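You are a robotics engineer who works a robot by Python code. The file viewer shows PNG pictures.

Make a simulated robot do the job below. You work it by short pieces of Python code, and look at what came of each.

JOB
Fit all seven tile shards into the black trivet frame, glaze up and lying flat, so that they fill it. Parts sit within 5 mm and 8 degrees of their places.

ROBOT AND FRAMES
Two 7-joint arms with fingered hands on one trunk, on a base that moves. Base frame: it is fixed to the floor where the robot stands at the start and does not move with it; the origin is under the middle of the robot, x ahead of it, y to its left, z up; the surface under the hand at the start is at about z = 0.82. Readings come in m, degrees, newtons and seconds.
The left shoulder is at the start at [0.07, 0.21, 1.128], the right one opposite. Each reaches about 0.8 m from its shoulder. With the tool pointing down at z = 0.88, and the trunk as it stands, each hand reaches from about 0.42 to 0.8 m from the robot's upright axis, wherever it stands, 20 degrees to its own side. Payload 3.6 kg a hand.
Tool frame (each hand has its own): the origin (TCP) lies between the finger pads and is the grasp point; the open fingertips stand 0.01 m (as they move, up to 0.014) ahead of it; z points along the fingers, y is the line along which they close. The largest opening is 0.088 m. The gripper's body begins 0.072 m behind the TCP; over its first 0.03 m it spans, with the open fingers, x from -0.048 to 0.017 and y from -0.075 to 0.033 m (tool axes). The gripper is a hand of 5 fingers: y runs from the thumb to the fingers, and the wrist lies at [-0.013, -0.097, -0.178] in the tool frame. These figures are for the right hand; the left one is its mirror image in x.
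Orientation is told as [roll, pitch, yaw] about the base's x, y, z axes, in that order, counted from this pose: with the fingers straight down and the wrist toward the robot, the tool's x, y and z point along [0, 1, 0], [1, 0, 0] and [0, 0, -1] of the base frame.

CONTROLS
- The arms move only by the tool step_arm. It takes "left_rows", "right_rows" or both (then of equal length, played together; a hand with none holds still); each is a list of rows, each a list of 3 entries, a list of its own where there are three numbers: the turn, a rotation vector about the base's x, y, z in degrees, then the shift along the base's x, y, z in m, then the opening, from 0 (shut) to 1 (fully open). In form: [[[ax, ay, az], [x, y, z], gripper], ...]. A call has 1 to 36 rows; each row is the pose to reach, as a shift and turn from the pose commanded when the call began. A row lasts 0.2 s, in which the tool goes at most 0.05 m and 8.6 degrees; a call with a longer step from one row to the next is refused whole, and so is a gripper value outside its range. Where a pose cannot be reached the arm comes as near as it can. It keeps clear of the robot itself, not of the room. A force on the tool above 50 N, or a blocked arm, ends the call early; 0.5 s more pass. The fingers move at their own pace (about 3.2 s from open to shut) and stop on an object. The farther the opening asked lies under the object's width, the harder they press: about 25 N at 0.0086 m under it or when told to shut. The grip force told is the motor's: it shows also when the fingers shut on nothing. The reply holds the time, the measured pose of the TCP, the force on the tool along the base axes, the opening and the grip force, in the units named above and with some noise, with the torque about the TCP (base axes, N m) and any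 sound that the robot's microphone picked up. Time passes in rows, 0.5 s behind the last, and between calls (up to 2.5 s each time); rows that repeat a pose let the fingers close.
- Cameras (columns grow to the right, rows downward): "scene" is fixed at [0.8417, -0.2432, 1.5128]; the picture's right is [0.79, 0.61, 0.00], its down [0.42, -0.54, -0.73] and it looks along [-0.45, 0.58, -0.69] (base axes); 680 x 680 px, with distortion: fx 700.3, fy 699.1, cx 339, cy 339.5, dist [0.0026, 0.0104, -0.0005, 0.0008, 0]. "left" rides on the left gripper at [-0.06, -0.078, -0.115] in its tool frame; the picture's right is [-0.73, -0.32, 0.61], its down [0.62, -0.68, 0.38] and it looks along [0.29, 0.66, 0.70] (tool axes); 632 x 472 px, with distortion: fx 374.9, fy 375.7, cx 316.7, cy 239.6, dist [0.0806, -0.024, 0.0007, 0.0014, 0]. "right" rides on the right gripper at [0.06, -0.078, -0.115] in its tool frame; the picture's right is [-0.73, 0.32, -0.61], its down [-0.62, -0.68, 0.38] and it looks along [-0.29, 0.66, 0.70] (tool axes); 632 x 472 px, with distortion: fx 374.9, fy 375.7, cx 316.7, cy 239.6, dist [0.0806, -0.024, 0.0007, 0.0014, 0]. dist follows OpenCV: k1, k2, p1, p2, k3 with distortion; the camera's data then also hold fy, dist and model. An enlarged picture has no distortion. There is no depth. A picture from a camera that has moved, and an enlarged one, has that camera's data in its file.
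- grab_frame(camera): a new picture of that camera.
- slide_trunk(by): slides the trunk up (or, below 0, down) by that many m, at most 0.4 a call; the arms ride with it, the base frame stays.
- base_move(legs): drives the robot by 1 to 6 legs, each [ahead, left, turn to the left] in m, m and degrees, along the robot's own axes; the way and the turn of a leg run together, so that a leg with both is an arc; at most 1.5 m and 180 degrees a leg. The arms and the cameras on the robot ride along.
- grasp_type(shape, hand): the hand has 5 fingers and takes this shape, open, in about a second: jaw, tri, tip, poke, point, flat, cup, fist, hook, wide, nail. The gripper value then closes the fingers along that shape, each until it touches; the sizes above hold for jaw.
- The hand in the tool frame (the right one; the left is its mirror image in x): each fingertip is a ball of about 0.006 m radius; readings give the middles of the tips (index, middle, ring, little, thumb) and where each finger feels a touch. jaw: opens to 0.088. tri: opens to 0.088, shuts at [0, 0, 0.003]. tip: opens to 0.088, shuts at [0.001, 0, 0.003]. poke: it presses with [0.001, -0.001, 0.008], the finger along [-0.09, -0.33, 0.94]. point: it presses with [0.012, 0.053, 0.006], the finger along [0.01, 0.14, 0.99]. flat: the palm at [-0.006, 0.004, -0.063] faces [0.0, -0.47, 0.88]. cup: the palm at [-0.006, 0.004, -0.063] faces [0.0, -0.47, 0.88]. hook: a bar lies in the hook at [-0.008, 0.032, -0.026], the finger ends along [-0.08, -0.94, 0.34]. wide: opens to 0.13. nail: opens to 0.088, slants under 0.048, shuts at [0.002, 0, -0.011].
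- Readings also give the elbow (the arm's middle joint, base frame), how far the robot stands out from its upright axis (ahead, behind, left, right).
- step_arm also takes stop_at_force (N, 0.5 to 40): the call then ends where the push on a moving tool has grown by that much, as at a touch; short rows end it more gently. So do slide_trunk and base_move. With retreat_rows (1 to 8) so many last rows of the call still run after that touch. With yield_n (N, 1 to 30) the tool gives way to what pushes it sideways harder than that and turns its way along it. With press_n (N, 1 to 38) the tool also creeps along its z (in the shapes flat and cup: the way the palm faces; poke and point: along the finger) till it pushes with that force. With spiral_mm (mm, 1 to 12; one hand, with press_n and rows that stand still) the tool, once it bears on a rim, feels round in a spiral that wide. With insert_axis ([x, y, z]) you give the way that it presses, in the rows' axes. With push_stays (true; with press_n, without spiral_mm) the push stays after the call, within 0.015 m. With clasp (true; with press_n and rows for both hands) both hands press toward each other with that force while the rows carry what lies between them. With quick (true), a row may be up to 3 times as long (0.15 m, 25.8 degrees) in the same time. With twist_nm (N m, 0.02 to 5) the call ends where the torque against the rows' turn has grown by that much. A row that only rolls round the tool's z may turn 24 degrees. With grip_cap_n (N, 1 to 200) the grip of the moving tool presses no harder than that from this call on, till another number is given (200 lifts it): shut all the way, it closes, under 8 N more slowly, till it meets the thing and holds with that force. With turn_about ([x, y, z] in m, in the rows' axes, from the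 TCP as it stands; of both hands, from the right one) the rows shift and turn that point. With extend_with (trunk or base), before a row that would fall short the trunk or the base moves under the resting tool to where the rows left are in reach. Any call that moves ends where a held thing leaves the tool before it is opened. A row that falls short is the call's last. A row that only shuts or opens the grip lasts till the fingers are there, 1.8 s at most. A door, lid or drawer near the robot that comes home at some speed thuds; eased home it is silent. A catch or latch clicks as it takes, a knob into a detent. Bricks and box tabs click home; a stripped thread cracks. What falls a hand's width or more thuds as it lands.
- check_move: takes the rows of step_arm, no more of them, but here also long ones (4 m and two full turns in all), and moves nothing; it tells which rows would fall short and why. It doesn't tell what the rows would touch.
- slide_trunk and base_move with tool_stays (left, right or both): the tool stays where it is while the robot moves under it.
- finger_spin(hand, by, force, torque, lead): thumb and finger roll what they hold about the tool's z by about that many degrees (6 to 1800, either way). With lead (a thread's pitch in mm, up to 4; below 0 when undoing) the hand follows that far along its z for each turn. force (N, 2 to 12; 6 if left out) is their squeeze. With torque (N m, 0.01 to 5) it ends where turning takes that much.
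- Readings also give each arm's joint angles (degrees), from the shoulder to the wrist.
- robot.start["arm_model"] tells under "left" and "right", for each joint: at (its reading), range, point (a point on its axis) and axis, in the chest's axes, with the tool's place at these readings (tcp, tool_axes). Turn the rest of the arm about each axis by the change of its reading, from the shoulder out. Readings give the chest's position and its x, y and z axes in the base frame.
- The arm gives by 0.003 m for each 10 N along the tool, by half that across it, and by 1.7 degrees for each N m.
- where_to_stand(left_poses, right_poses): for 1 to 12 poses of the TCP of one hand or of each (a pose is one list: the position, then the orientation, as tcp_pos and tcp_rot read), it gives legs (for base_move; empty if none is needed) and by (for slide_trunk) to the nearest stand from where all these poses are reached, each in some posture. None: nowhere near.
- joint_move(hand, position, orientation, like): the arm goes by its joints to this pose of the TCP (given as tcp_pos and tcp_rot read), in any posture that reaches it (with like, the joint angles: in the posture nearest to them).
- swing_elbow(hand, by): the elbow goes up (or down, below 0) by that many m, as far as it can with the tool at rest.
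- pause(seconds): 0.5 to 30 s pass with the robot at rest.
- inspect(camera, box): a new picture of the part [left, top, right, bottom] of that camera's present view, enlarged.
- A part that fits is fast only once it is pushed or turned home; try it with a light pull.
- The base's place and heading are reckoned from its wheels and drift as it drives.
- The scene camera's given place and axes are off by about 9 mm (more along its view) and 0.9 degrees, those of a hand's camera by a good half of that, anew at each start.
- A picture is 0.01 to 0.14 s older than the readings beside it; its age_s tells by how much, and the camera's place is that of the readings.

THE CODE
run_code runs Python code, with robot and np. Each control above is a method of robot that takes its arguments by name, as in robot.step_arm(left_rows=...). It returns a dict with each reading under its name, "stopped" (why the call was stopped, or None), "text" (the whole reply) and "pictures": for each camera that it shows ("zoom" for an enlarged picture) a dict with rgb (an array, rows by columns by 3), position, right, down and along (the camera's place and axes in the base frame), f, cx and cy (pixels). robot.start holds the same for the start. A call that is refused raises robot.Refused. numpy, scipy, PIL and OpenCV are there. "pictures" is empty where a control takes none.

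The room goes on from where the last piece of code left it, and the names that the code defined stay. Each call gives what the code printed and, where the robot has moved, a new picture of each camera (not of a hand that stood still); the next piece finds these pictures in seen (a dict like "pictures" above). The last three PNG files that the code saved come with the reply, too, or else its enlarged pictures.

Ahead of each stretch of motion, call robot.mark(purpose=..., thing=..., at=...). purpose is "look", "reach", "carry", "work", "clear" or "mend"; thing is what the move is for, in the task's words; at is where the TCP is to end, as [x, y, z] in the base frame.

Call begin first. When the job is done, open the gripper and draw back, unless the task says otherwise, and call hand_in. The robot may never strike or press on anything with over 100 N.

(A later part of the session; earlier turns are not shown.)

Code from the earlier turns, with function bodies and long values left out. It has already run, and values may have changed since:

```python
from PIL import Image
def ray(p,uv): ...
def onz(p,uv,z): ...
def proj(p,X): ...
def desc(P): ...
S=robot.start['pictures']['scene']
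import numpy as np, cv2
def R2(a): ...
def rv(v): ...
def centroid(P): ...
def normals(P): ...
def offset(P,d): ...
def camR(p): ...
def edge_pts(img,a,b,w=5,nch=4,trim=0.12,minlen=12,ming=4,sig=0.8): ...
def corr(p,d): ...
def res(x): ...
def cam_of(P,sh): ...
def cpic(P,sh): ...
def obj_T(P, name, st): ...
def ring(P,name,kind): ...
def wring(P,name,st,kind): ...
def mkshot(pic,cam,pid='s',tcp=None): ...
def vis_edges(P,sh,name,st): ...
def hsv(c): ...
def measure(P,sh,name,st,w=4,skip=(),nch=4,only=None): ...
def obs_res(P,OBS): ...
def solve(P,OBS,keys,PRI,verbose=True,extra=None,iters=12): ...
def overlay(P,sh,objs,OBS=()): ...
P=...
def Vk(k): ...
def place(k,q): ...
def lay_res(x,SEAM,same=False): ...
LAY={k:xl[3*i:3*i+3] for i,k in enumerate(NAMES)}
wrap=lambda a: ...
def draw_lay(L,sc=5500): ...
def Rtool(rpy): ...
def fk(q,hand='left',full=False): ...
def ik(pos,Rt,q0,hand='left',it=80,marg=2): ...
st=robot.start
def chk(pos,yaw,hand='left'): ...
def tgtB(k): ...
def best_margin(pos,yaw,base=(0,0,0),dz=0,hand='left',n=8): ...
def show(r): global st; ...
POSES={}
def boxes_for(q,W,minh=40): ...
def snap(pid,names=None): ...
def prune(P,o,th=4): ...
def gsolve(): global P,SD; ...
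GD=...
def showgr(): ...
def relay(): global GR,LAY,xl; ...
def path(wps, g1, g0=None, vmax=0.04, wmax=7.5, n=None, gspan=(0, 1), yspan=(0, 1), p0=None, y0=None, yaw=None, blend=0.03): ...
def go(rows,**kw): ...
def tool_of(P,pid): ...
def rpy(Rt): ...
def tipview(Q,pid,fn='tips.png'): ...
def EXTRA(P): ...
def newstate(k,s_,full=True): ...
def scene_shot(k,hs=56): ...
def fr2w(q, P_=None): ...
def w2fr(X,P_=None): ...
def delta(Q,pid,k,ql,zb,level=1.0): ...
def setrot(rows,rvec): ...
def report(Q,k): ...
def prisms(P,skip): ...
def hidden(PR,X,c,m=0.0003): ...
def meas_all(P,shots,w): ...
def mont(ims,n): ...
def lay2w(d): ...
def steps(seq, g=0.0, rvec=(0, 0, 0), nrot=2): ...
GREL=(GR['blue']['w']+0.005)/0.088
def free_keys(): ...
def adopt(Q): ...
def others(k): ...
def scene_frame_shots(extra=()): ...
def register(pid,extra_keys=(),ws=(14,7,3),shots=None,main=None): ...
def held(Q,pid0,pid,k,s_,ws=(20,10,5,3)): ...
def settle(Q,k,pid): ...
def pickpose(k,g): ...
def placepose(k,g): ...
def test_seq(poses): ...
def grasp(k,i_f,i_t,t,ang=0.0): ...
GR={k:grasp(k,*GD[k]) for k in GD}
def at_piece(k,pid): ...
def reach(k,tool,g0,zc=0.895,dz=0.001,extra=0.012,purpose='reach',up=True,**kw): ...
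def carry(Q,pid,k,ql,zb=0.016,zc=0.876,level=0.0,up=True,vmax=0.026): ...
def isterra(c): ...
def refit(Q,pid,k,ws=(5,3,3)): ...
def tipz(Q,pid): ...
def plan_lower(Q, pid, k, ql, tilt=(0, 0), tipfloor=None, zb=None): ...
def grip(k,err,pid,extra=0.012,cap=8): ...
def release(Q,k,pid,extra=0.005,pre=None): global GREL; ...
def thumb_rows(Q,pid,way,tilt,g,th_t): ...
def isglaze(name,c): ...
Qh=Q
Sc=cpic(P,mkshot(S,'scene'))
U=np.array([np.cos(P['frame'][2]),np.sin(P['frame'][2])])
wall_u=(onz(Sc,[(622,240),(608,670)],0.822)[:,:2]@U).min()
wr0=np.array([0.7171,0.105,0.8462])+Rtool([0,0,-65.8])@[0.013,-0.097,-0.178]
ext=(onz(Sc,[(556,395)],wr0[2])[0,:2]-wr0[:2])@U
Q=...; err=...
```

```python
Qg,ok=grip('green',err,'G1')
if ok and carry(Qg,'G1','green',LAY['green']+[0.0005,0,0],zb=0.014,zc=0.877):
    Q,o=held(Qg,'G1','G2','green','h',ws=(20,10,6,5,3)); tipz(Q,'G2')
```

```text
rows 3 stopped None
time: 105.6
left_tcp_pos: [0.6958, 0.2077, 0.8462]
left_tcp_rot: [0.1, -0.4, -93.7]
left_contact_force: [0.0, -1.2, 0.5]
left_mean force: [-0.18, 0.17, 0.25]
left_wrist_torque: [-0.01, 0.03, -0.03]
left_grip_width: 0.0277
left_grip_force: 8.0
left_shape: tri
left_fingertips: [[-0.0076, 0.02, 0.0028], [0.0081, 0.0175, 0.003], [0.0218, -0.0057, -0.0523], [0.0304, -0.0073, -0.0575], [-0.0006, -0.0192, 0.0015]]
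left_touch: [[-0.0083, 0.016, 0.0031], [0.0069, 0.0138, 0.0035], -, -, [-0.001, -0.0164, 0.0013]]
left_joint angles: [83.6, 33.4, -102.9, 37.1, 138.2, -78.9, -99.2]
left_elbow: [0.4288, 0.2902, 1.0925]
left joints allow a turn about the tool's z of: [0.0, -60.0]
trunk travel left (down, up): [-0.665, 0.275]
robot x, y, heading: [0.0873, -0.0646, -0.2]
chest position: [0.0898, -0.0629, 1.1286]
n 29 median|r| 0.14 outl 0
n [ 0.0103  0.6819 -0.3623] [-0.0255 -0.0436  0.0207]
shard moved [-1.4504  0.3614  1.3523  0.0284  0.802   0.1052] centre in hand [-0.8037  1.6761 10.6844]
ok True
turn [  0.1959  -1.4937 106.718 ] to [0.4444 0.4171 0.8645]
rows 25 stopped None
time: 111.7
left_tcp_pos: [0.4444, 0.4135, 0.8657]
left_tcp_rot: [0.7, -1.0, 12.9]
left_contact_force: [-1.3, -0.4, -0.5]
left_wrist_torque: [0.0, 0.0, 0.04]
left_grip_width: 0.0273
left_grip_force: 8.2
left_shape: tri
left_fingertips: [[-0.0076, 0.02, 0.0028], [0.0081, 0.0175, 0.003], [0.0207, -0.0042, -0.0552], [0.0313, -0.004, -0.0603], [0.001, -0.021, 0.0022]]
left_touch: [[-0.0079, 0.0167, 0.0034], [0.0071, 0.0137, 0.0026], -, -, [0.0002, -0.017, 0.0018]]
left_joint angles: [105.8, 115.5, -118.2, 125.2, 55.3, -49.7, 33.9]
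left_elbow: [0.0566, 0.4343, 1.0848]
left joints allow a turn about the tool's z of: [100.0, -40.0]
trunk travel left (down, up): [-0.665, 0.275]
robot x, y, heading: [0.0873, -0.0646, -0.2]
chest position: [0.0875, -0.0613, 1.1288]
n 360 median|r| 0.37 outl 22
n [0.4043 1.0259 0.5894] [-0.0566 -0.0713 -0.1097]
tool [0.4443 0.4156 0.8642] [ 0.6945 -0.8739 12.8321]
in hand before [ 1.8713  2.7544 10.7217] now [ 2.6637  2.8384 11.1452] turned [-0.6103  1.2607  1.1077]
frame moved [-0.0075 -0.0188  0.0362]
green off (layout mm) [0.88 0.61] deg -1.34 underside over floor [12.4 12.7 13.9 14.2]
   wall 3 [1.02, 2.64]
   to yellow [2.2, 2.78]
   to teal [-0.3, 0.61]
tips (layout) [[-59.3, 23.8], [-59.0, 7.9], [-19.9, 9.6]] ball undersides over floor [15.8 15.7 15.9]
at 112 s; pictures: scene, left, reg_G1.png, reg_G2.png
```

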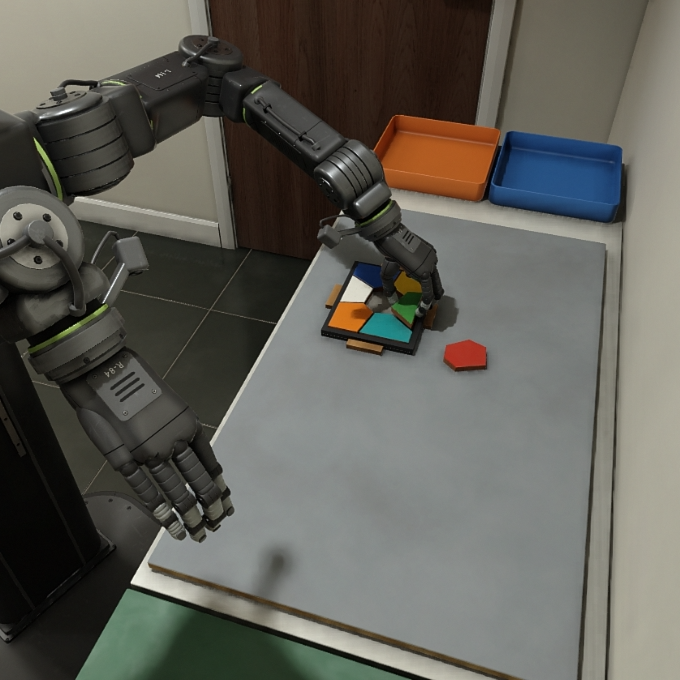

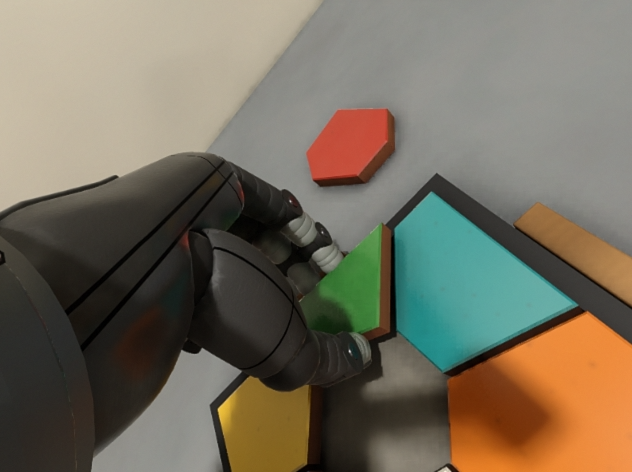

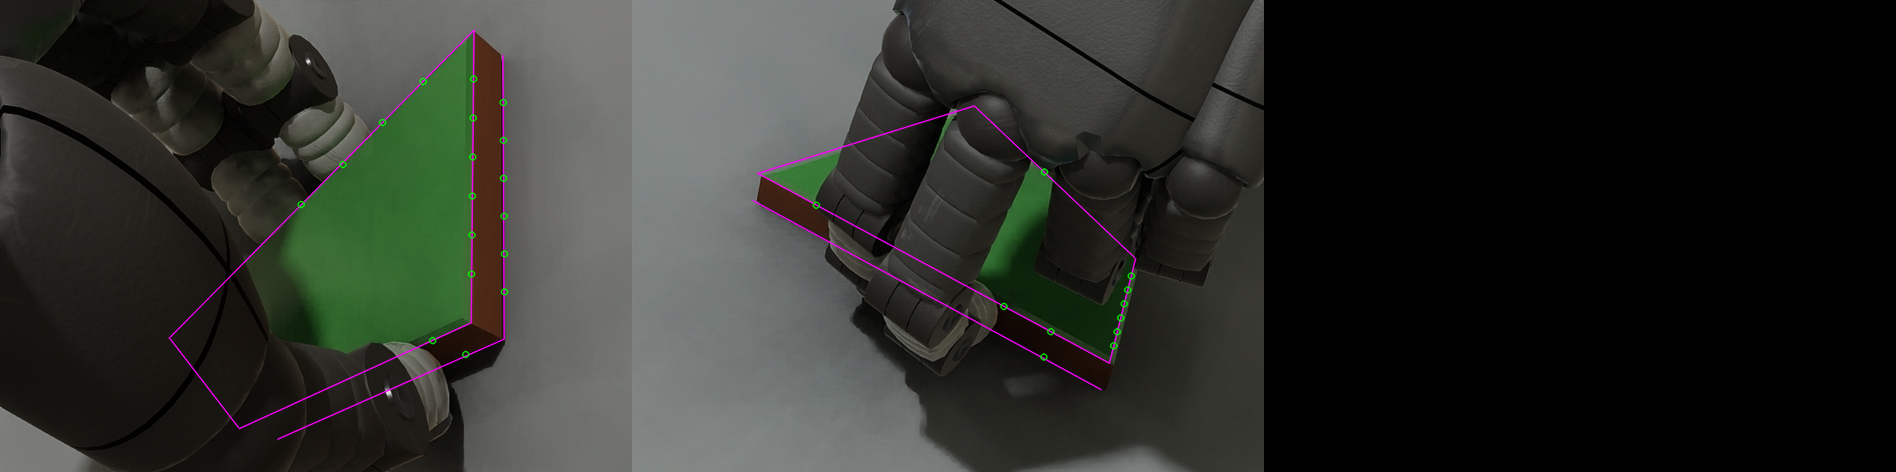

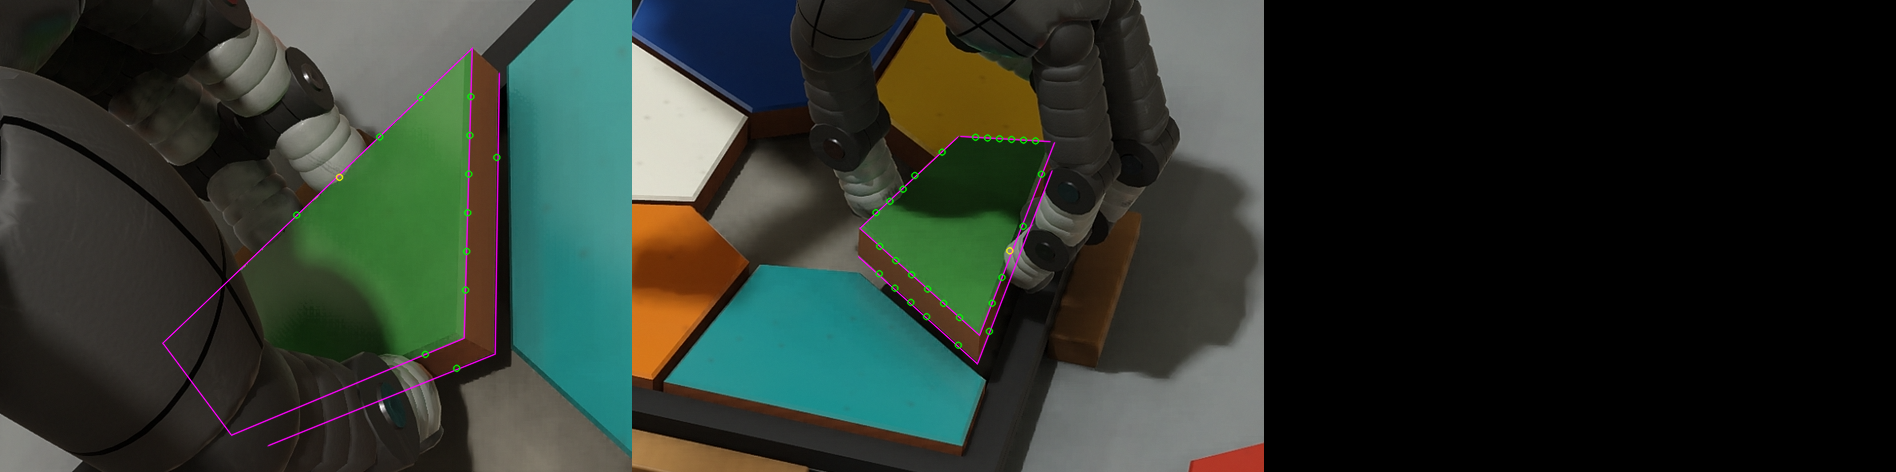

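```python
Qh=Q
rvec,dl,dz=plan_lower(Qh,'G2','green',LAY['green']+[0.0002,-0.0003,0],tilt=(0,0),zb=0.011)
go(steps([(*(dl*a),dz*b) for a,b in [(0.5,0.2),(1,0.6),(1,1)]],rvec=rvec,nrot=2))
Q,o=held(Qh,'G2','G3','green','i',ws=(12,6,4,3)); tipz(Q,'G3')
```

```text
underside then [11. 11. 11. 11.] tips [13.63   13.1666 13.7949]
turn [-1.651   0.0698  1.3367] shift layout [-0.8697 -1.1799] dz -2.197127066121074
rows 3 stopped None
time: 112.7
left_tcp_pos: [0.4454, 0.4157, 0.8641]
left_tcp_rot: [-0.5, -0.7, 14.5]
left_contact_force: [0.3, -0.8, -0.4]
left_wrist_torque: [0.0, 0.02, -0.04]
left_grip_width: 0.026
left_grip_force: 8.1
left_shape: tri
left_fingertips: [[-0.0076, 0.02, 0.0028], [0.0081, 0.0175, 0.003], [0.0207, -0.0042, -0.0552], [0.0313, -0.004, -0.0603], [-0.0006, -0.0213, 0.0034]]
left_touch: [[-0.0077, 0.0159, 0.0033], [0.0077, 0.0143, 0.0025], -, -, [-0.0014, -0.0167, 0.0035]]
left_joint angles: [106.0, 115.6, -118.3, 124.6, 56.0, -49.4, 35.1]
left_elbow: [0.0566, 0.4343, 1.0848]
left joints allow a turn about the tool's z of: [100.0, -40.0]
trunk travel left (down, up): [-0.665, 0.275]
robot x, y, heading: [0.0873, -0.0646, -0.2]
chest position: [0.0874, -0.0613, 1.1288]
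n 354 median|r| 0.39 outl 17
n [-0.0449  0.7341  0.3912] [-0.1442 -0.1657 -0.0962]
tool [0.4446 0.4171 0.8631] [-0.6372 -0.6645 14.3891]
in hand before [ 2.6637  2.8384 11.1452] now [ 2.453   2.8308 11.2232] turned [-0.2682  0.2272 -1.0463]
frame moved [-0.0153 -0.0384  0.0475]
green off (layout mm) [ 0.31 -0.24] deg 1.25 underside over floor [11.8 11.7 12.1 12.3]
   wall 3 [1.79, 0.25]
   to yellow [1.61, 1.13]
   to teal [2.29, 1.2]
tips (layout) [[-60.3, 22.0], [-59.6, 6.1], [-20.1, 10.5]] ball undersides over floor [14.7 14.3 13.6]
at 113 s; pictures: scene, reg_G3.png
```

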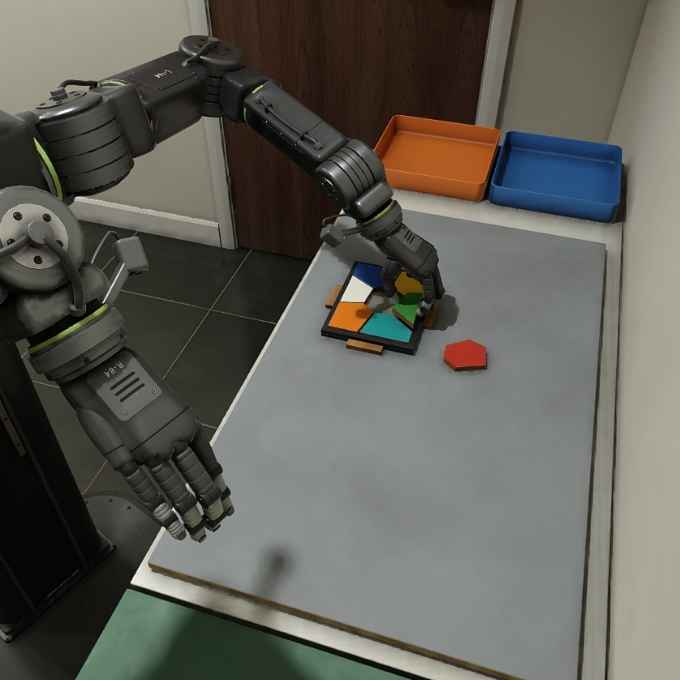

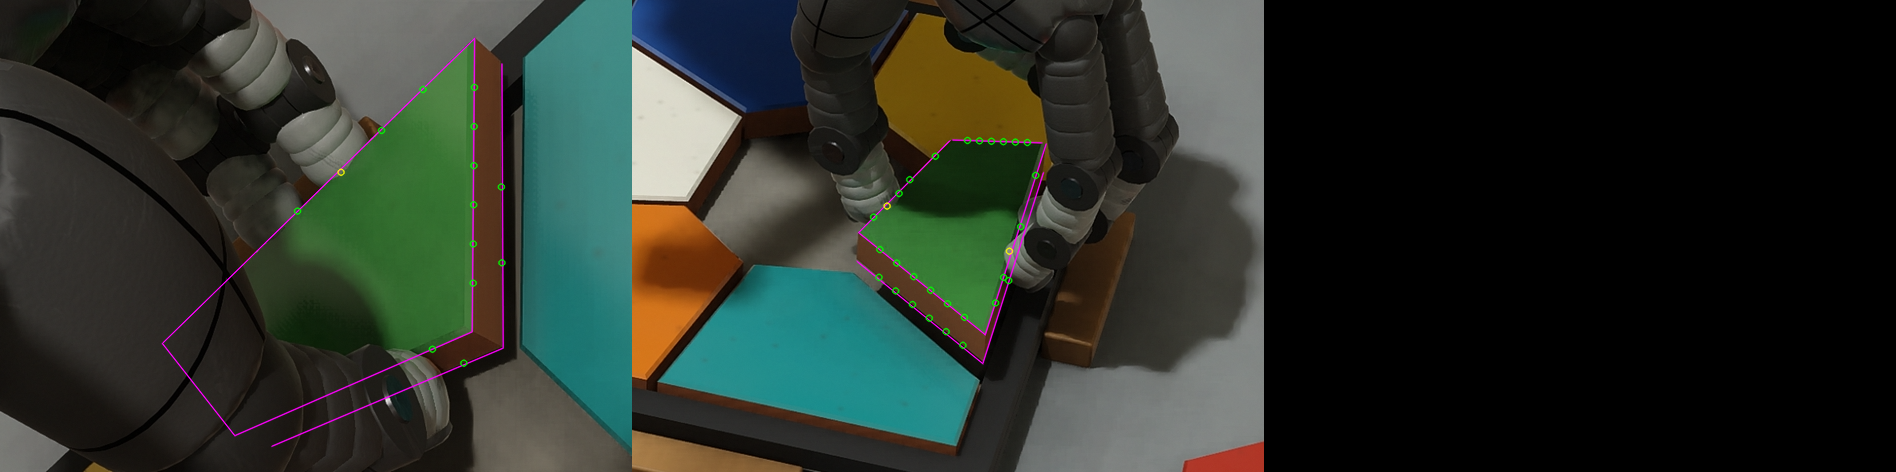

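```python
Qh=Q
go(steps([(0.1,0,-1),(0.2,0.1,-2.8),(0.2,0.1,-4.6),(0.1,0.1,-6.0),(-0.1,0.1,-6.8),(-0.5,0.1,-6.9),(-0.7,0.1,-6.9)],rvec=(0,0,-0.8)),stop_at_force=2.5)
Q,o=held(Qh,'G3','G4','green','j',ws=(12,6,4,3)); tipz(Q,'G4')
```

```text
rows 7 stopped None
time: 114.4
left_tcp_pos: [0.4452, 0.416, 0.8582]
left_tcp_rot: [-0.6, -0.6, 13.6]
left_contact_force: [-0.2, -0.1, 0.2]
left_wrist_torque: [-0.04, -0.01, 0.03]
left_grip_width: 0.0265
left_grip_force: 7.9
left_shape: tri
left_fingertips: [[-0.0076, 0.02, 0.0028], [0.0081, 0.0175, 0.003], [0.0207, -0.0042, -0.0552], [0.0313, -0.004, -0.0603], [-0.0006, -0.0213, 0.0034]]
left_touch: [[-0.0083, 0.0159, 0.0035], [0.0069, 0.0143, 0.0028], -, -, [-0.001, -0.0173, 0.0028]]
left_joint angles: [105.4, 115.3, -119.1, 123.8, 56.2, -47.8, 34.1]
left_elbow: [0.0559, 0.4366, 1.0878]
left joints allow a turn about the tool's z of: [100.0, -50.0]
trunk travel left (down, up): [-0.665, 0.275]
robot x, y, heading: [0.0873, -0.0646, -0.2]
chest position: [0.0875, -0.0613, 1.1288]
n 345 median|r| 0.34 outl 21
n [0.1212 1.0112 1.6599] [-0.0399 -0.0249  0.0435]
tool [0.4443 0.4176 0.8567] [-0.7376 -0.5148 13.5025]
in hand before [ 2.453   2.8308 11.2232] now [ 2.2547  2.7646 11.0841] turned [ 0.0086 -0.1766 -0.0533]
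frame moved [-0.0167 -0.029   0.0194]
green off (layout mm) [ 0.45 -0.56] deg 0.44 underside over floor [5.7 5.6 5.8 5.9]
   wall 3 [1.5, 0.95]
   to yellow [1.18, 1.05]
   to teal [1.93, 1.48]
tips (layout) [[-60.1, 21.8], [-59.6, 5.9], [-20.1, 9.6]] ball undersides over floor [8.3 7.9 7.3]
at 114 s; pictures: scene, left, reg_G4.png
```

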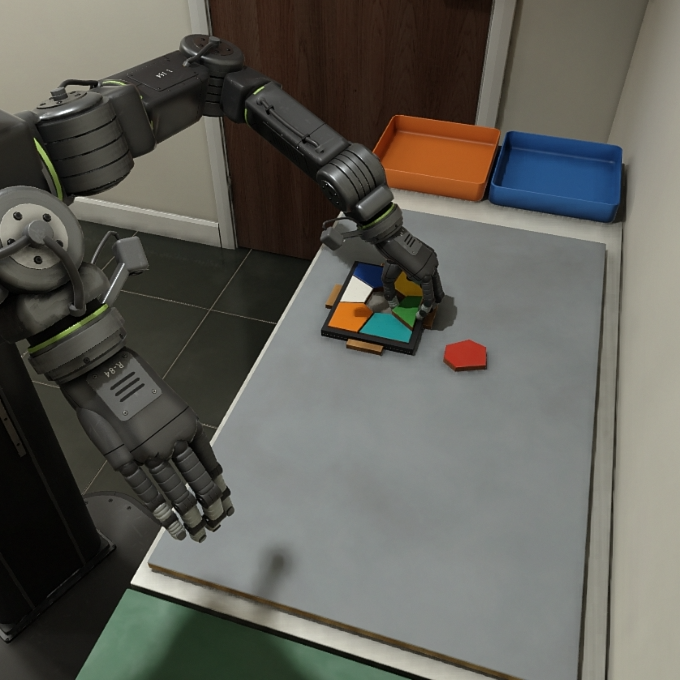

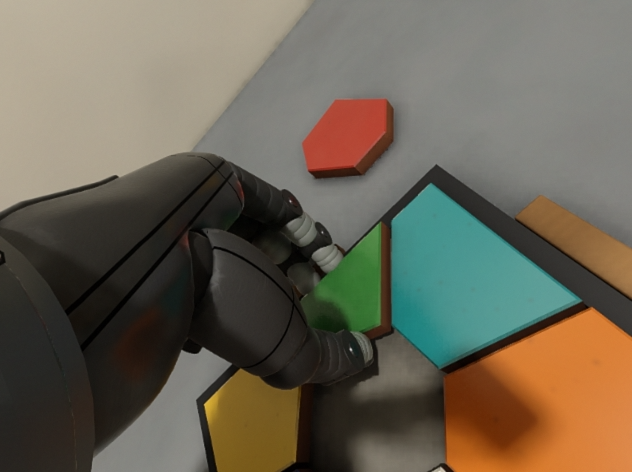

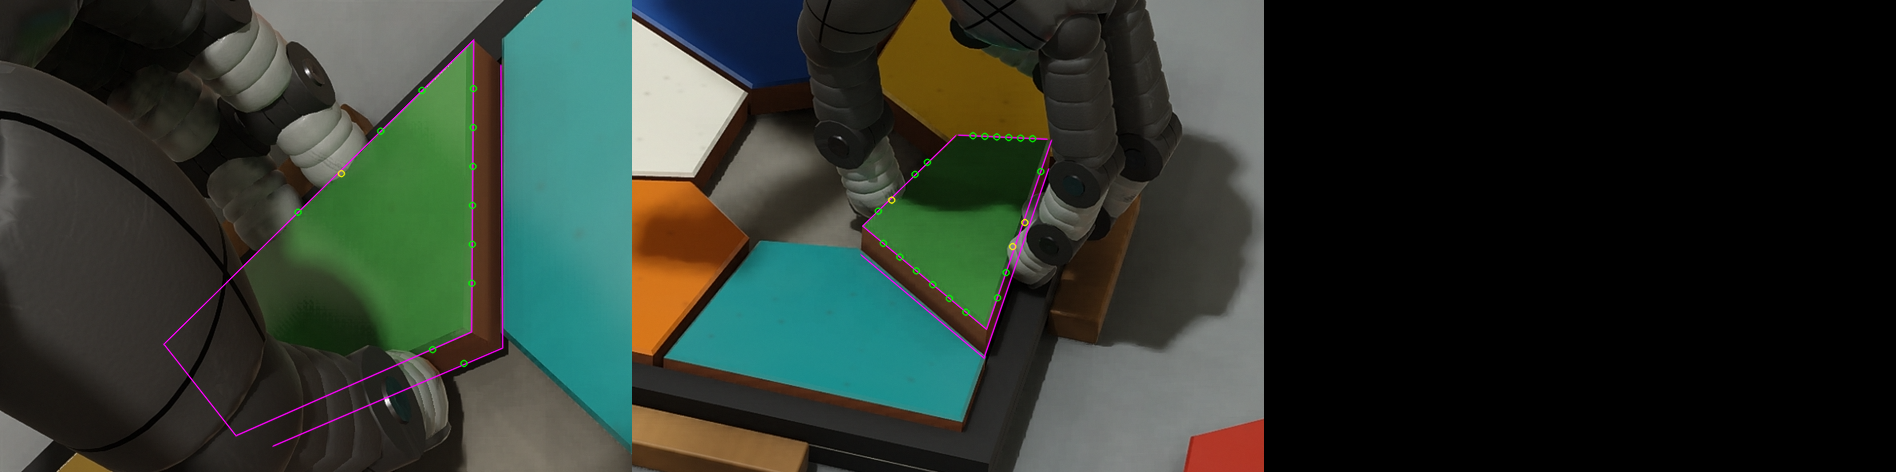

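```python
Qh=Q
go(steps([(-0.3,0.2,-0.4),(-0.7,0.4,-0.5),(-0.9,0.5,-0.5)],rvec=(0,0,-0.35)),stop_at_force=2.5)
Q,o=held(Qh,'G4','G5','green','k',ws=(10,6,4,3)); tipz(Q,'G5')
```

```text
rows 3 stopped None
time: 115.4
left_tcp_pos: [0.4466, 0.4171, 0.8575]
left_tcp_rot: [-0.6, -0.6, 13.6]
left_contact_force: [-1.1, -0.7, -0.4]
left_wrist_torque: [-0.02, 0.01, 0.03]
left_grip_width: 0.0267
left_grip_force: 8.3
left_shape: tri
left_fingertips: [[-0.0076, 0.02, 0.0028], [0.0081, 0.0175, 0.003], [0.0207, -0.0042, -0.0552], [0.0313, -0.004, -0.0603], [0.0012, -0.0213, 0.002]]
left_touch: [[-0.0076, 0.0164, 0.0046], [0.0069, 0.0142, 0.0037], -, -, [0.0, -0.0175, 0.0022]]
left_joint angles: [105.5, 114.9, -119.4, 123.5, 56.1, -47.6, 34.3]
left_elbow: [0.0585, 0.4371, 1.0884]
left joints allow a turn about the tool's z of: [100.0, -50.0]
trunk travel left (down, up): [-0.665, 0.275]
robot x, y, heading: [0.0873, -0.0646, -0.2]
chest position: [0.0873, -0.0615, 1.1288]
n 339 median|r| 0.38 outl 22
n [ 1.5867 -0.3079  0.0551] [-0.1279 -0.1468 -0.1349]
tool [0.4457 0.4177 0.8557] [-0.7122 -0.534  13.5085]
in hand before [ 2.2547  2.7646 11.0841] now [ 2.4695  2.6287 10.9626] turned [ 0.6141 -0.1595  0.491 ]
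frame moved [-0.0228 -0.0202  0.0326]
green off (layout mm) [-0.81 -0.41] deg -0.07 underside over floor [4.8 5.  5.  4.9]
   wall 3 [-0.03, 0.05]
   to yellow [1.48, 1.59]
   to teal [2.27, 2.16]
tips (layout) [[-61.5, 22.2], [-61.0, 6.3], [-21.6, 8.2]] ball undersides over floor [7.4 6.9 7.7]
at 115 s; pictures: scene, reg_G5.png
```

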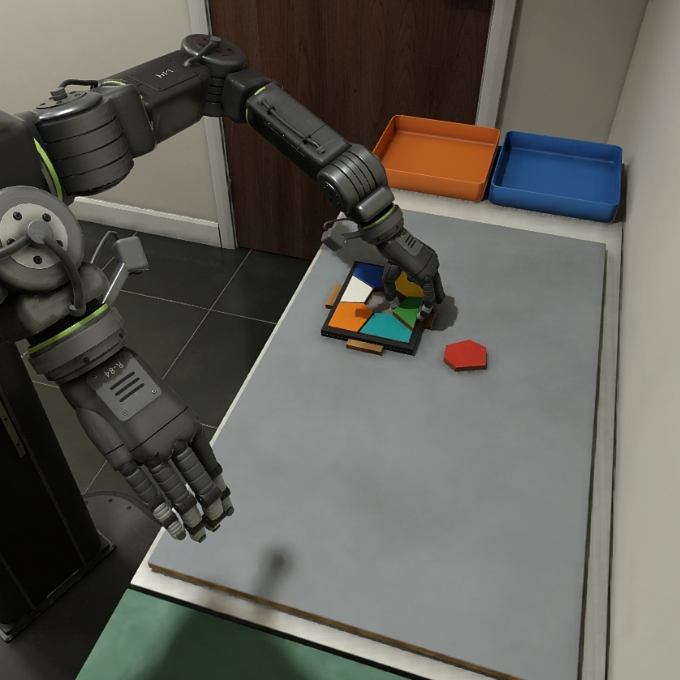

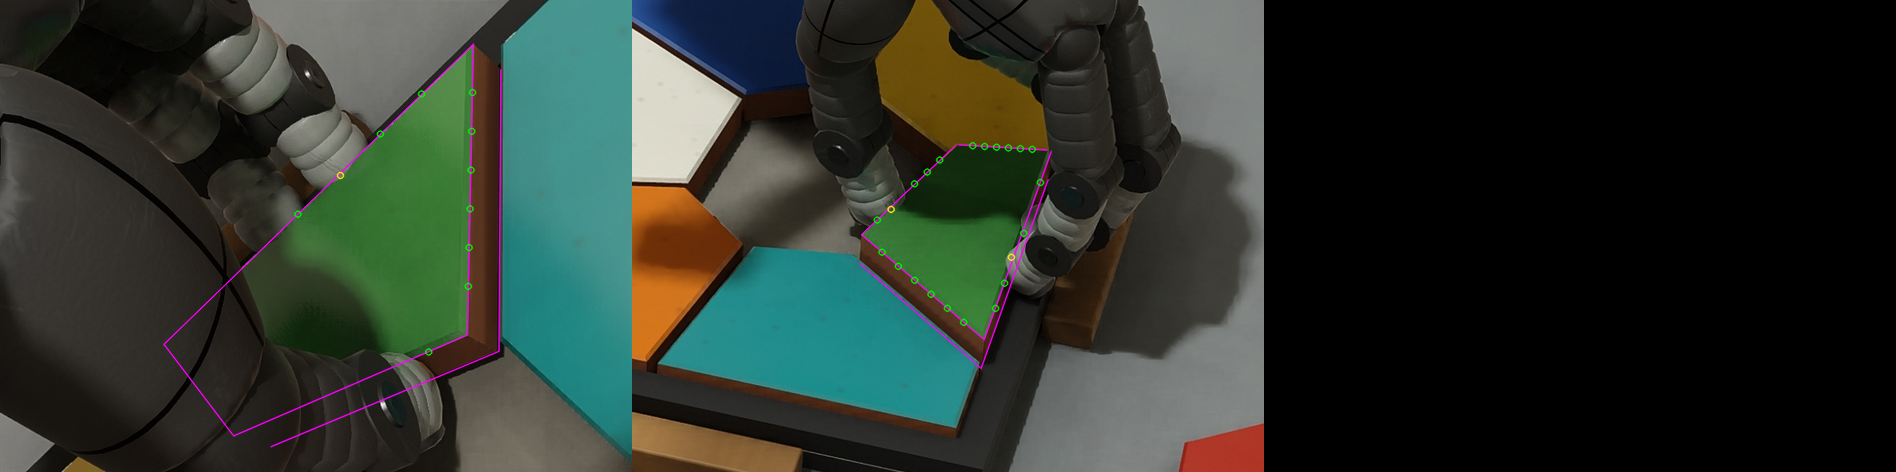

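```python
Q=release(Q,'green','G6',extra=0.004)
for gd in [(1,4,None,2.0),(2,5,None,4.0),(5,2,None,4.0)]:
    g=grasp('red',*gd); a,ya=pickpose('red',g); b,yb=placepose('red',g); print(gd,a,ya,b,yb,{x:np.round(g[x]*1000,1) for x in ('w','s','L','s2','L2','off')})
    print(test_seq([([*st['left_tcp_pos'][:2],0.89],14),([*a,0.89],ya),([*a,0.845],ya),([*a,0.88],ya),([*b,0.88],yb),([*b,0.858],yb)]))
```

```text
rows 1 stopped None
time: 116.5
left_tcp_pos: [0.4468, 0.4173, 0.8575]
left_tcp_rot: [-0.6, -0.6, 13.6]
left_contact_force: [0.1, 0.1, 0.6]
left_mean force: [-0.51, -0.2, 0.18]
left_wrist_torque: [-0.02, -0.01, -0.01]
left_grip_width: 0.0333
left_grip_force: 0.1
left_shape: tri
left_fingertips: [[-0.0077, 0.0239, 0.004], [0.0079, 0.0224, 0.0024], [0.0207, -0.0042, -0.0552], [0.0313, -0.004, -0.0603], [0.0005, -0.0234, 0.0034]]
left_joint angles: [105.5, 114.9, -119.3, 123.4, 56.1, -47.6, 34.3]
left_elbow: [0.0585, 0.4371, 1.0884]
left joints allow a turn about the tool's z of: [100.0, -50.0]
trunk travel left (down, up): [-0.665, 0.275]
robot x, y, heading: [0.0873, -0.0646, -0.2]
chest position: [0.0874, -0.0614, 1.1288]
n 346 median|r| 0.38 outl 19
n [ 1.6223 -0.2934  0.0696] [-0.121  -0.1451 -0.1164]
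blue off (layout mm) [ 0.92 -0.96] deg 0.09 underside over floor [0. 0. 0. 0. 0.]
   wall 1 [-0.17, -0.12]
   wall 2 [-0.15, -0.33]
   to white [1.7, 1.83]
   to yellow [2.6, 2.6]
yellow off (layout mm) [-0.46 -0.7 ] deg 0.08 underside over floor [0. 0. 0. 0. 0.]
   wall 2 [0.07, -0.03]
   wall 3 [0.35, 0.27]
   to blue [2.6, 2.6]
   to green [1.38, 1.24]
teal off (layout mm) [-0.56  0.7 ] deg -0.13 underside over floor [0. 0. 0. 0. 0.]
   wall 0 [-0.05, 0.1]
   wall 3 [0.14, 0.25]
   to orange [2.5, 2.6]
   to green [1.98, 1.9]
orange off (layout mm) [0.84 0.62] deg -0.04 underside over floor [0. 0. 0. 0. 0.]
   wall 0 [0.06, 0.14]
   wall 1 [-0.12, -0.06]
   to teal [2.6, 2.5]
   to white [1.64, 1.69]
white off (layout mm) [ 0.48 -0.04] deg 0.18 underside over floor [0. 0. 0. 0.]
   wall 1 [0.4, 0.18]
   to orange [1.69, 1.64]
   to blue [1.82, 1.7]
green off (layout mm) [-0.23 -0.55] deg -0.27 underside over floor [0. 0. 0. 0.]
   wall 3 [0.45, 0.77]
   to yellow [1.24, 1.38]
   to teal [1.9, 1.98]
green edge points 31 rms 0.68
(1, 4, None, 2.0) [0.552 0.399] 26.97043758709208 [0.4042 0.4171] 73.94097638577125 {'w': np.float64(55.3), 's': np.float64(18.8), 'L': np.float64(34.8), 's2': np.float64(12.3), 'L2': np.float64(24.2), 'off': np.float64(0.0)}
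every row is in reach
(2, 5, None, 4.0) [0.5523 0.3994] -41.347462034553416 [0.4041 0.4176] 5.623076764125784 {'w': np.float64(48.3), 's': np.float64(19.3), 'L': np.float64(40.8), 's2': np.float64(22.6), 'L2': np.float64(35.1), 'off': np.float64(-0.1)}
every row is in reach
(5, 2, None, 4.0) [0.5525 0.3992] 143.37905016978198 [0.4044 0.4176] -169.65041103153885 {'w': np.float64(48.3), 's': np.float64(20.0), 'L': np.float64(35.1), 's2': np.float64(16.9), 'L2': np.float64(40.8), 'off': np.float64(0.1)}
every row is in reach
at 117 s; pictures: scene, left, reg_G6.png
```

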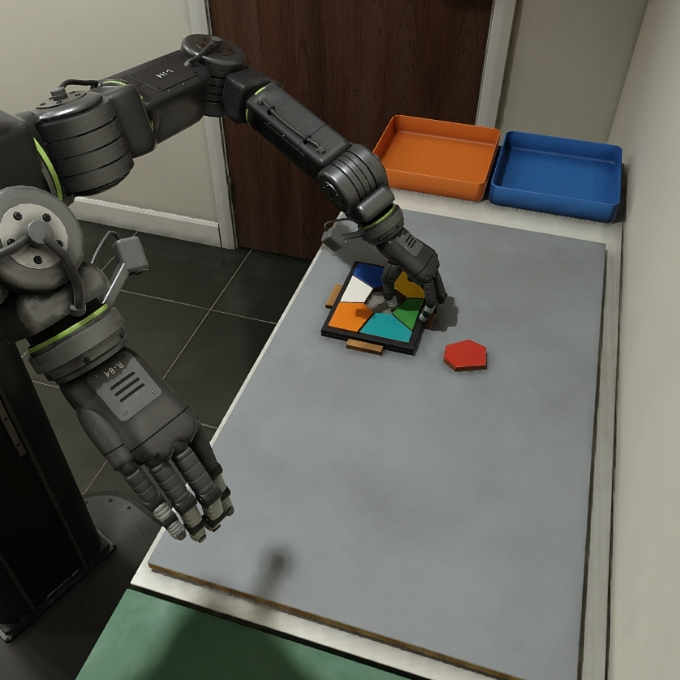

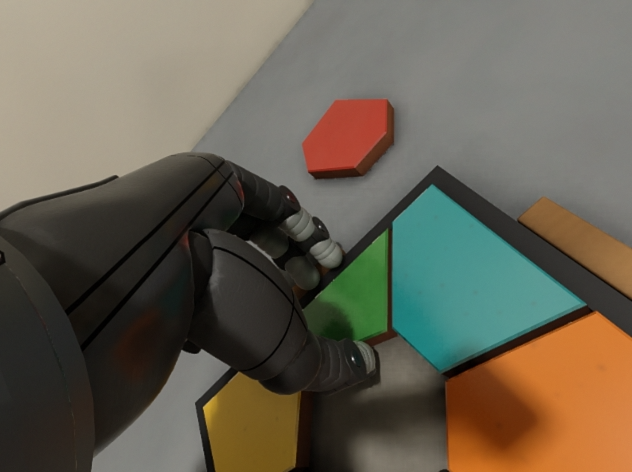

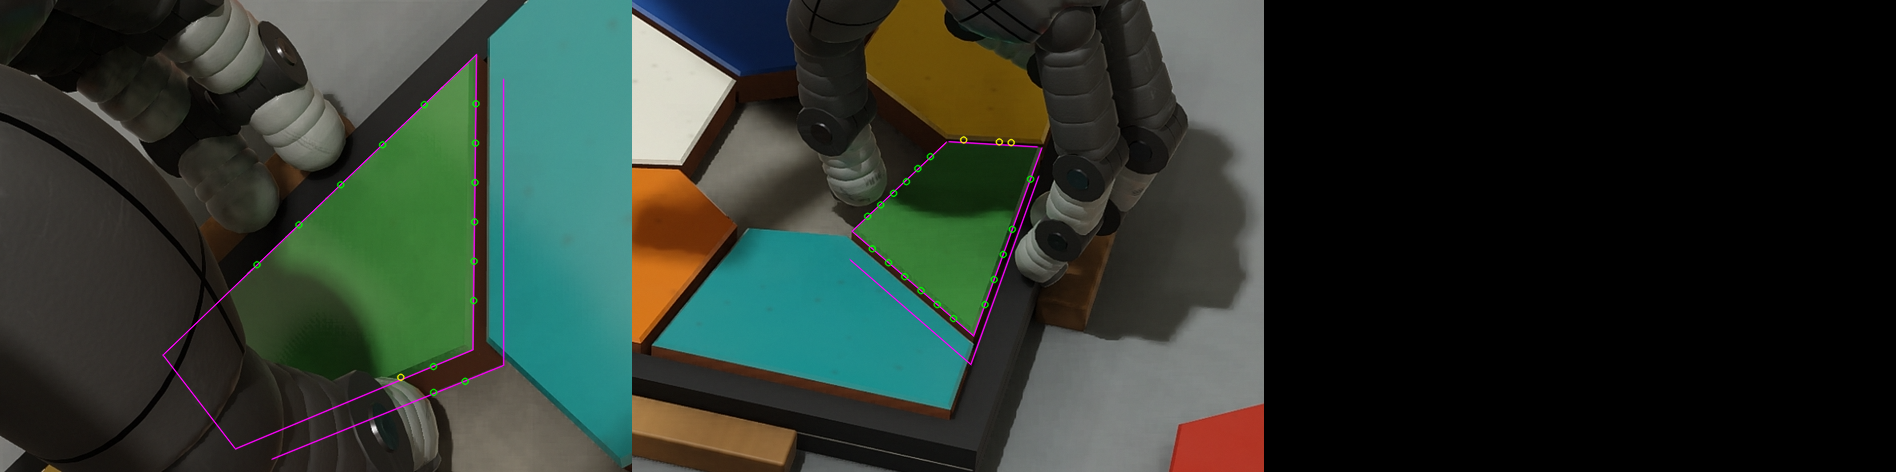

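```python
GZ=0.0118
GD['red']=(1,4,None,1.5); GR['red']=grasp('red',*GD['red'])
rows=reach('red',tool_of(Q,'G6'),GREL,dz=0.0005,zc=0.885,n=13,gspan=(0.06,0.3),blend=0.03)
if go(rows): Q,err=at_piece('red','R1')
```

```text
rows 14 stopped None
time: 119.9
left_tcp_pos: [0.5514, 0.3981, 0.8462]
left_tcp_rot: [0.1, 0.0, 27.3]
left_contact_force: [0.7, 0.1, -0.6]
left_wrist_torque: [0.01, 0.0, -0.01]
left_grip_width: 0.0686
left_grip_force: 0.0
left_shape: tri
left_fingertips: [[-0.0071, 0.0388, 0.0037], [0.0084, 0.0393, 0.0029], [0.0211, -0.0057, -0.0475], [0.0305, -0.0068, -0.0529], [-0.0001, -0.0398, 0.0032]]
left_joint angles: [100.1, 87.9, -119.8, 111.6, 46.2, -53.1, 69.9]
left_elbow: [0.1976, 0.4526, 1.1209]
left joints allow a turn about the tool's z of: [120.0, -60.0]
trunk travel left (down, up): [-0.665, 0.275]
robot x, y, heading: [0.0873, -0.0646, -0.2]
chest position: [0.0898, -0.0621, 1.1295]
n 75 median|r| 0.45 outl 4
n [-0.7212  0.6417  0.1115] [-0.1439  0.0696  0.0956]
tool [0.551  0.3983 0.8462] [-0.0207  0.379  27.4752] to go (mm) [ 0.9809  0.6925 -0.3571] in tool [0.162  1.1921 0.3492] yaw 27.47043758709208
at 120 s; pictures: scene, left, reg_R1.png
```

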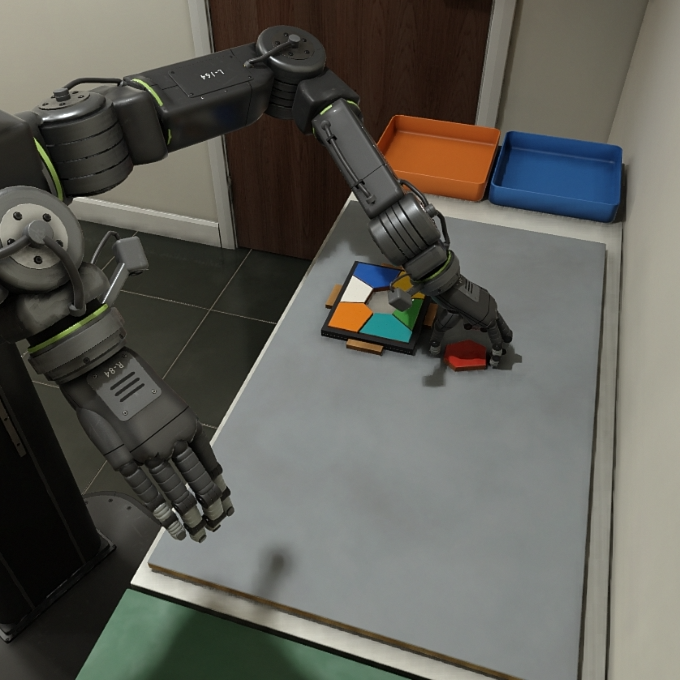

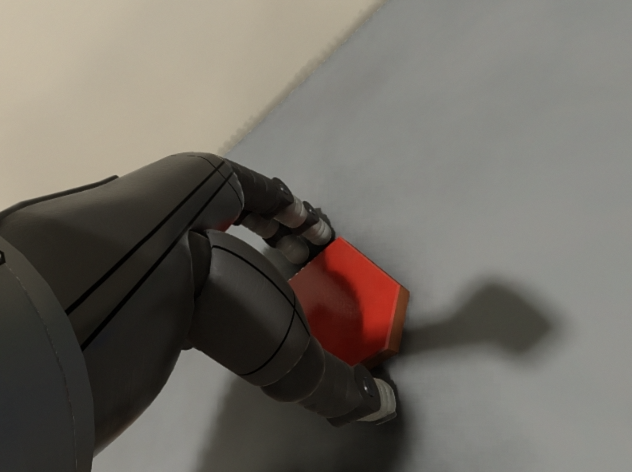

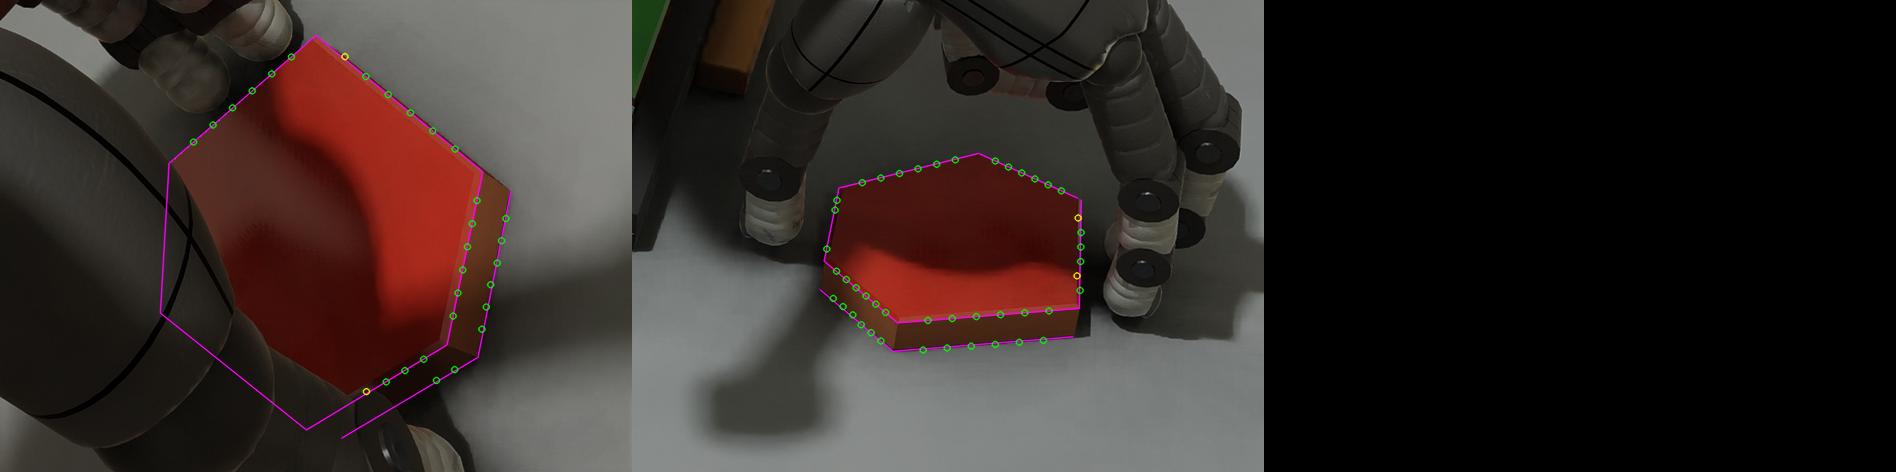

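```python
Qg,ok=grip('red',err*[0.8,0.8,1],'R2')
tc=st['left_touch']; ok=ok or (all(tc[j] for j in (0,1,4)) and max(tc[j][2] for j in (0,1,4))<0.0036)
if ok and carry(Qg,'R2','red',LAY['red']+[0.0002,0,0],zb=0.014,zc=0.878,vmax=0.022):
    Q,o=held(Qg,'R2','R3','red','h',ws=(20,10,6,5,3)); tipz(Q,'R3')
```

```text
rows 3 stopped None
time: 122.1
left_tcp_pos: [0.5525, 0.3998, 0.8464]
left_tcp_rot: [0.1, 0.0, 27.3]
left_contact_force: [-0.8, -0.3, 0.2]
left_mean force: [0.15, 0.03, -0.02]
left_wrist_torque: [0.0, 0.01, 0.01]
left_grip_width: 0.0509
left_grip_force: 7.8
left_shape: tri
left_fingertips: [[-0.0063, 0.031, 0.0032], [0.0079, 0.0302, 0.0027], [0.0207, -0.0062, -0.0522], [0.0297, -0.0065, -0.0575], [-0.0002, -0.0323, 0.0032]]
left_touch: [[-0.0073, 0.027, 0.0034], [0.0071, 0.0256, 0.0036], -, -, [0.0006, -0.0286, 0.0033]]
left_joint angles: [100.1, 87.7, -119.8, 111.2, 46.3, -52.8, 69.8]
left_elbow: [0.1977, 0.452, 1.1216]
left joints allow a turn about the tool's z of: [120.0, -70.0]
trunk travel left (down, up): [-0.665, 0.275]
robot x, y, heading: [0.0873, -0.0646, -0.2]
chest position: [0.0898, -0.062, 1.1295]
n 67 median|r| 0.24 outl 2
n [-0.6976  1.0163  1.1547] [-0.0737  0.028  -0.0399]
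shard moved [ 0.1284 -0.2127  0.1965 -0.0182 -0.0761 -0.1785] centre in hand [-0.4938  0.4275 12.3363]
ok False
at 122 s; pictures: scene, left, reg_R2.png
```

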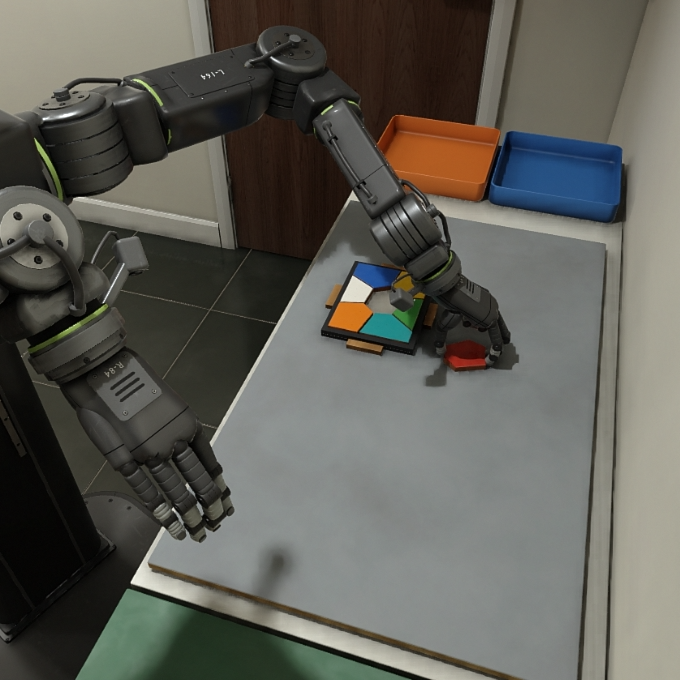

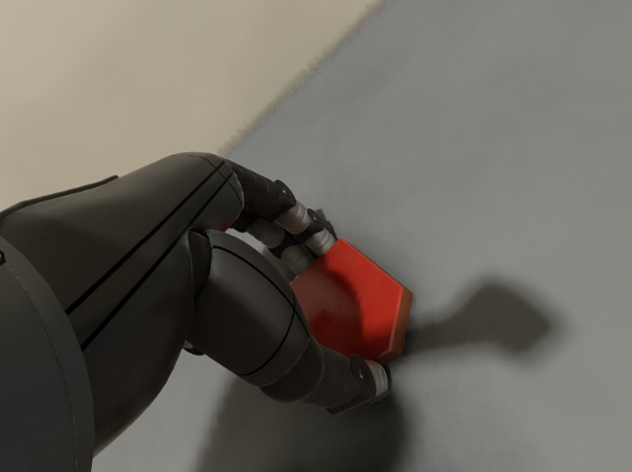

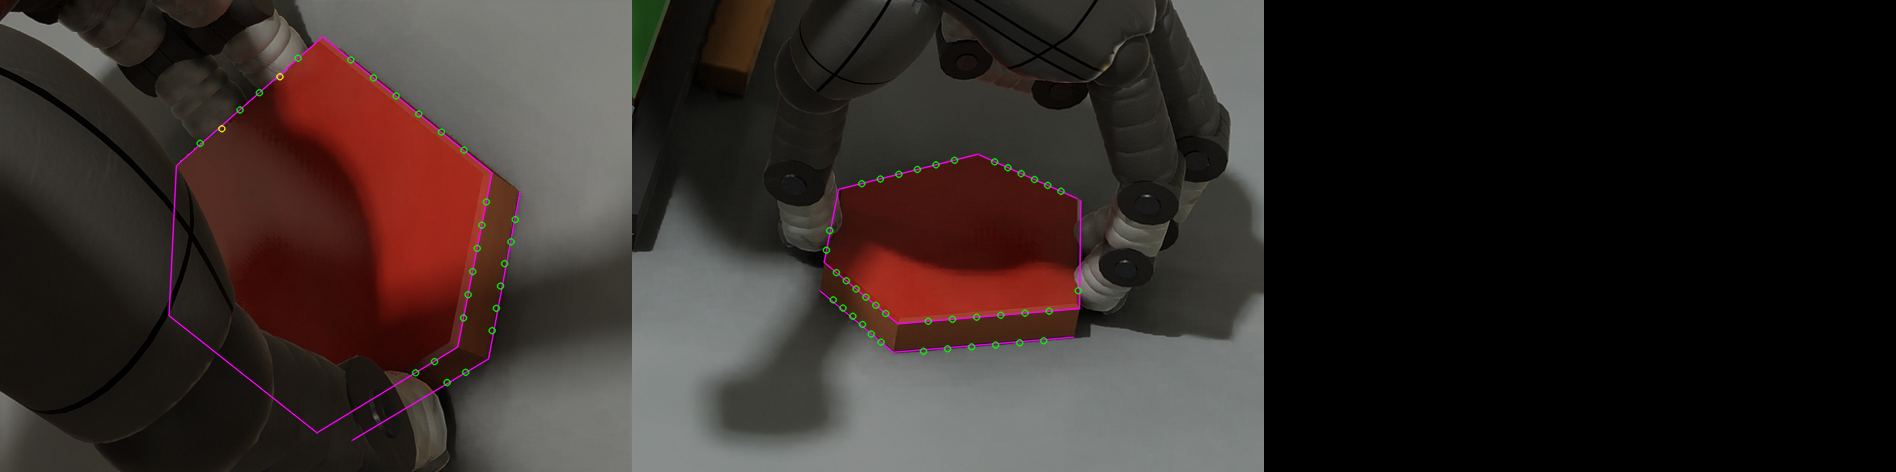

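```python
bx=[280,225,425,380]
def zoomL(): return robot.inspect(camera='left',box=bx)['pictures']['zoom']
def edges_in_hand(z,Q,pid,k):
    sh=mkshot(z,'left',pid,POSES[pid]['tcp']); sh['R'],sh['t']=POSES[pid]['sh']['R'],POSES[pid]['sh']['t']
    o=measure(Q,sh,k,'g',w=5,nch=6)
    return {(x['kind'],x['i']):round(float(np.median(r)*x['sig']*0.14/z['f']*1000),2) for x,r in zip(o,obs_res(Q,o))}
z0_=zoomL(); b_,yb=placepose('red',GR['red'])
robot.mark(purpose='carry',thing='red tile shard',at=[*b_.tolist(),0.86])
go(steps([(0,0,1),(0,0,3),(0,0,6),(0,0,9),(0,0,11)]))
z1_=zoomL()
print(edges_in_hand(z0_,Qg,'R2','red')); print(edges_in_hand(z1_,Qg,'R2','red'))
Image.fromarray(mont([z0_['rgb'],z1_['rgb']],2)).save('creep.png')
```

```text
rows 5 stopped None
time: 123.8
left_tcp_pos: [0.5527, 0.3975, 0.8558]
left_tcp_rot: [0.0, 0.1, 27.5]
left_contact_force: [-0.1, 0.6, -0.7]
left_wrist_torque: [-0.01, -0.03, 0.03]
left_grip_width: 0.0508
left_grip_force: 8.1
left_shape: tri
left_fingertips: [[-0.0063, 0.031, 0.0032], [0.0079, 0.0302, 0.0027], [0.0208, -0.0041, -0.0546], [0.0306, -0.004, -0.0606], [-0.0002, -0.0323, 0.0032]]
left_touch: [[-0.0076, 0.0271, 0.0032], [0.007, 0.0271, 0.0031], -, -, [0.0012, -0.0291, 0.003]]
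left_joint angles: [100.9, 88.3, -118.5, 111.9, 47.8, -54.5, 68.3]
left_elbow: [0.1932, 0.4508, 1.1216]
left joints allow a turn about the tool's z of: [120.0, -60.0]
trunk travel left (down, up): [-0.665, 0.275]
robot x, y, heading: [0.0873, -0.0646, -0.2]
chest position: [0.0898, -0.062, 1.1295]
{('s', 1): 0.02, ('s', 2): -0.01, ('s', 3): -0.01, ('b', 3): 0.21, ('s', 4): -0.21, ('b', 4): 0.06}
{('s', 1): -0.0, ('s', 2): 0.02, ('s', 3): 0.07, ('b', 3): 0.23, ('s', 4): -0.05, ('b', 4): 0.13}
at 124 s; pictures: scene, left, creep.png
```

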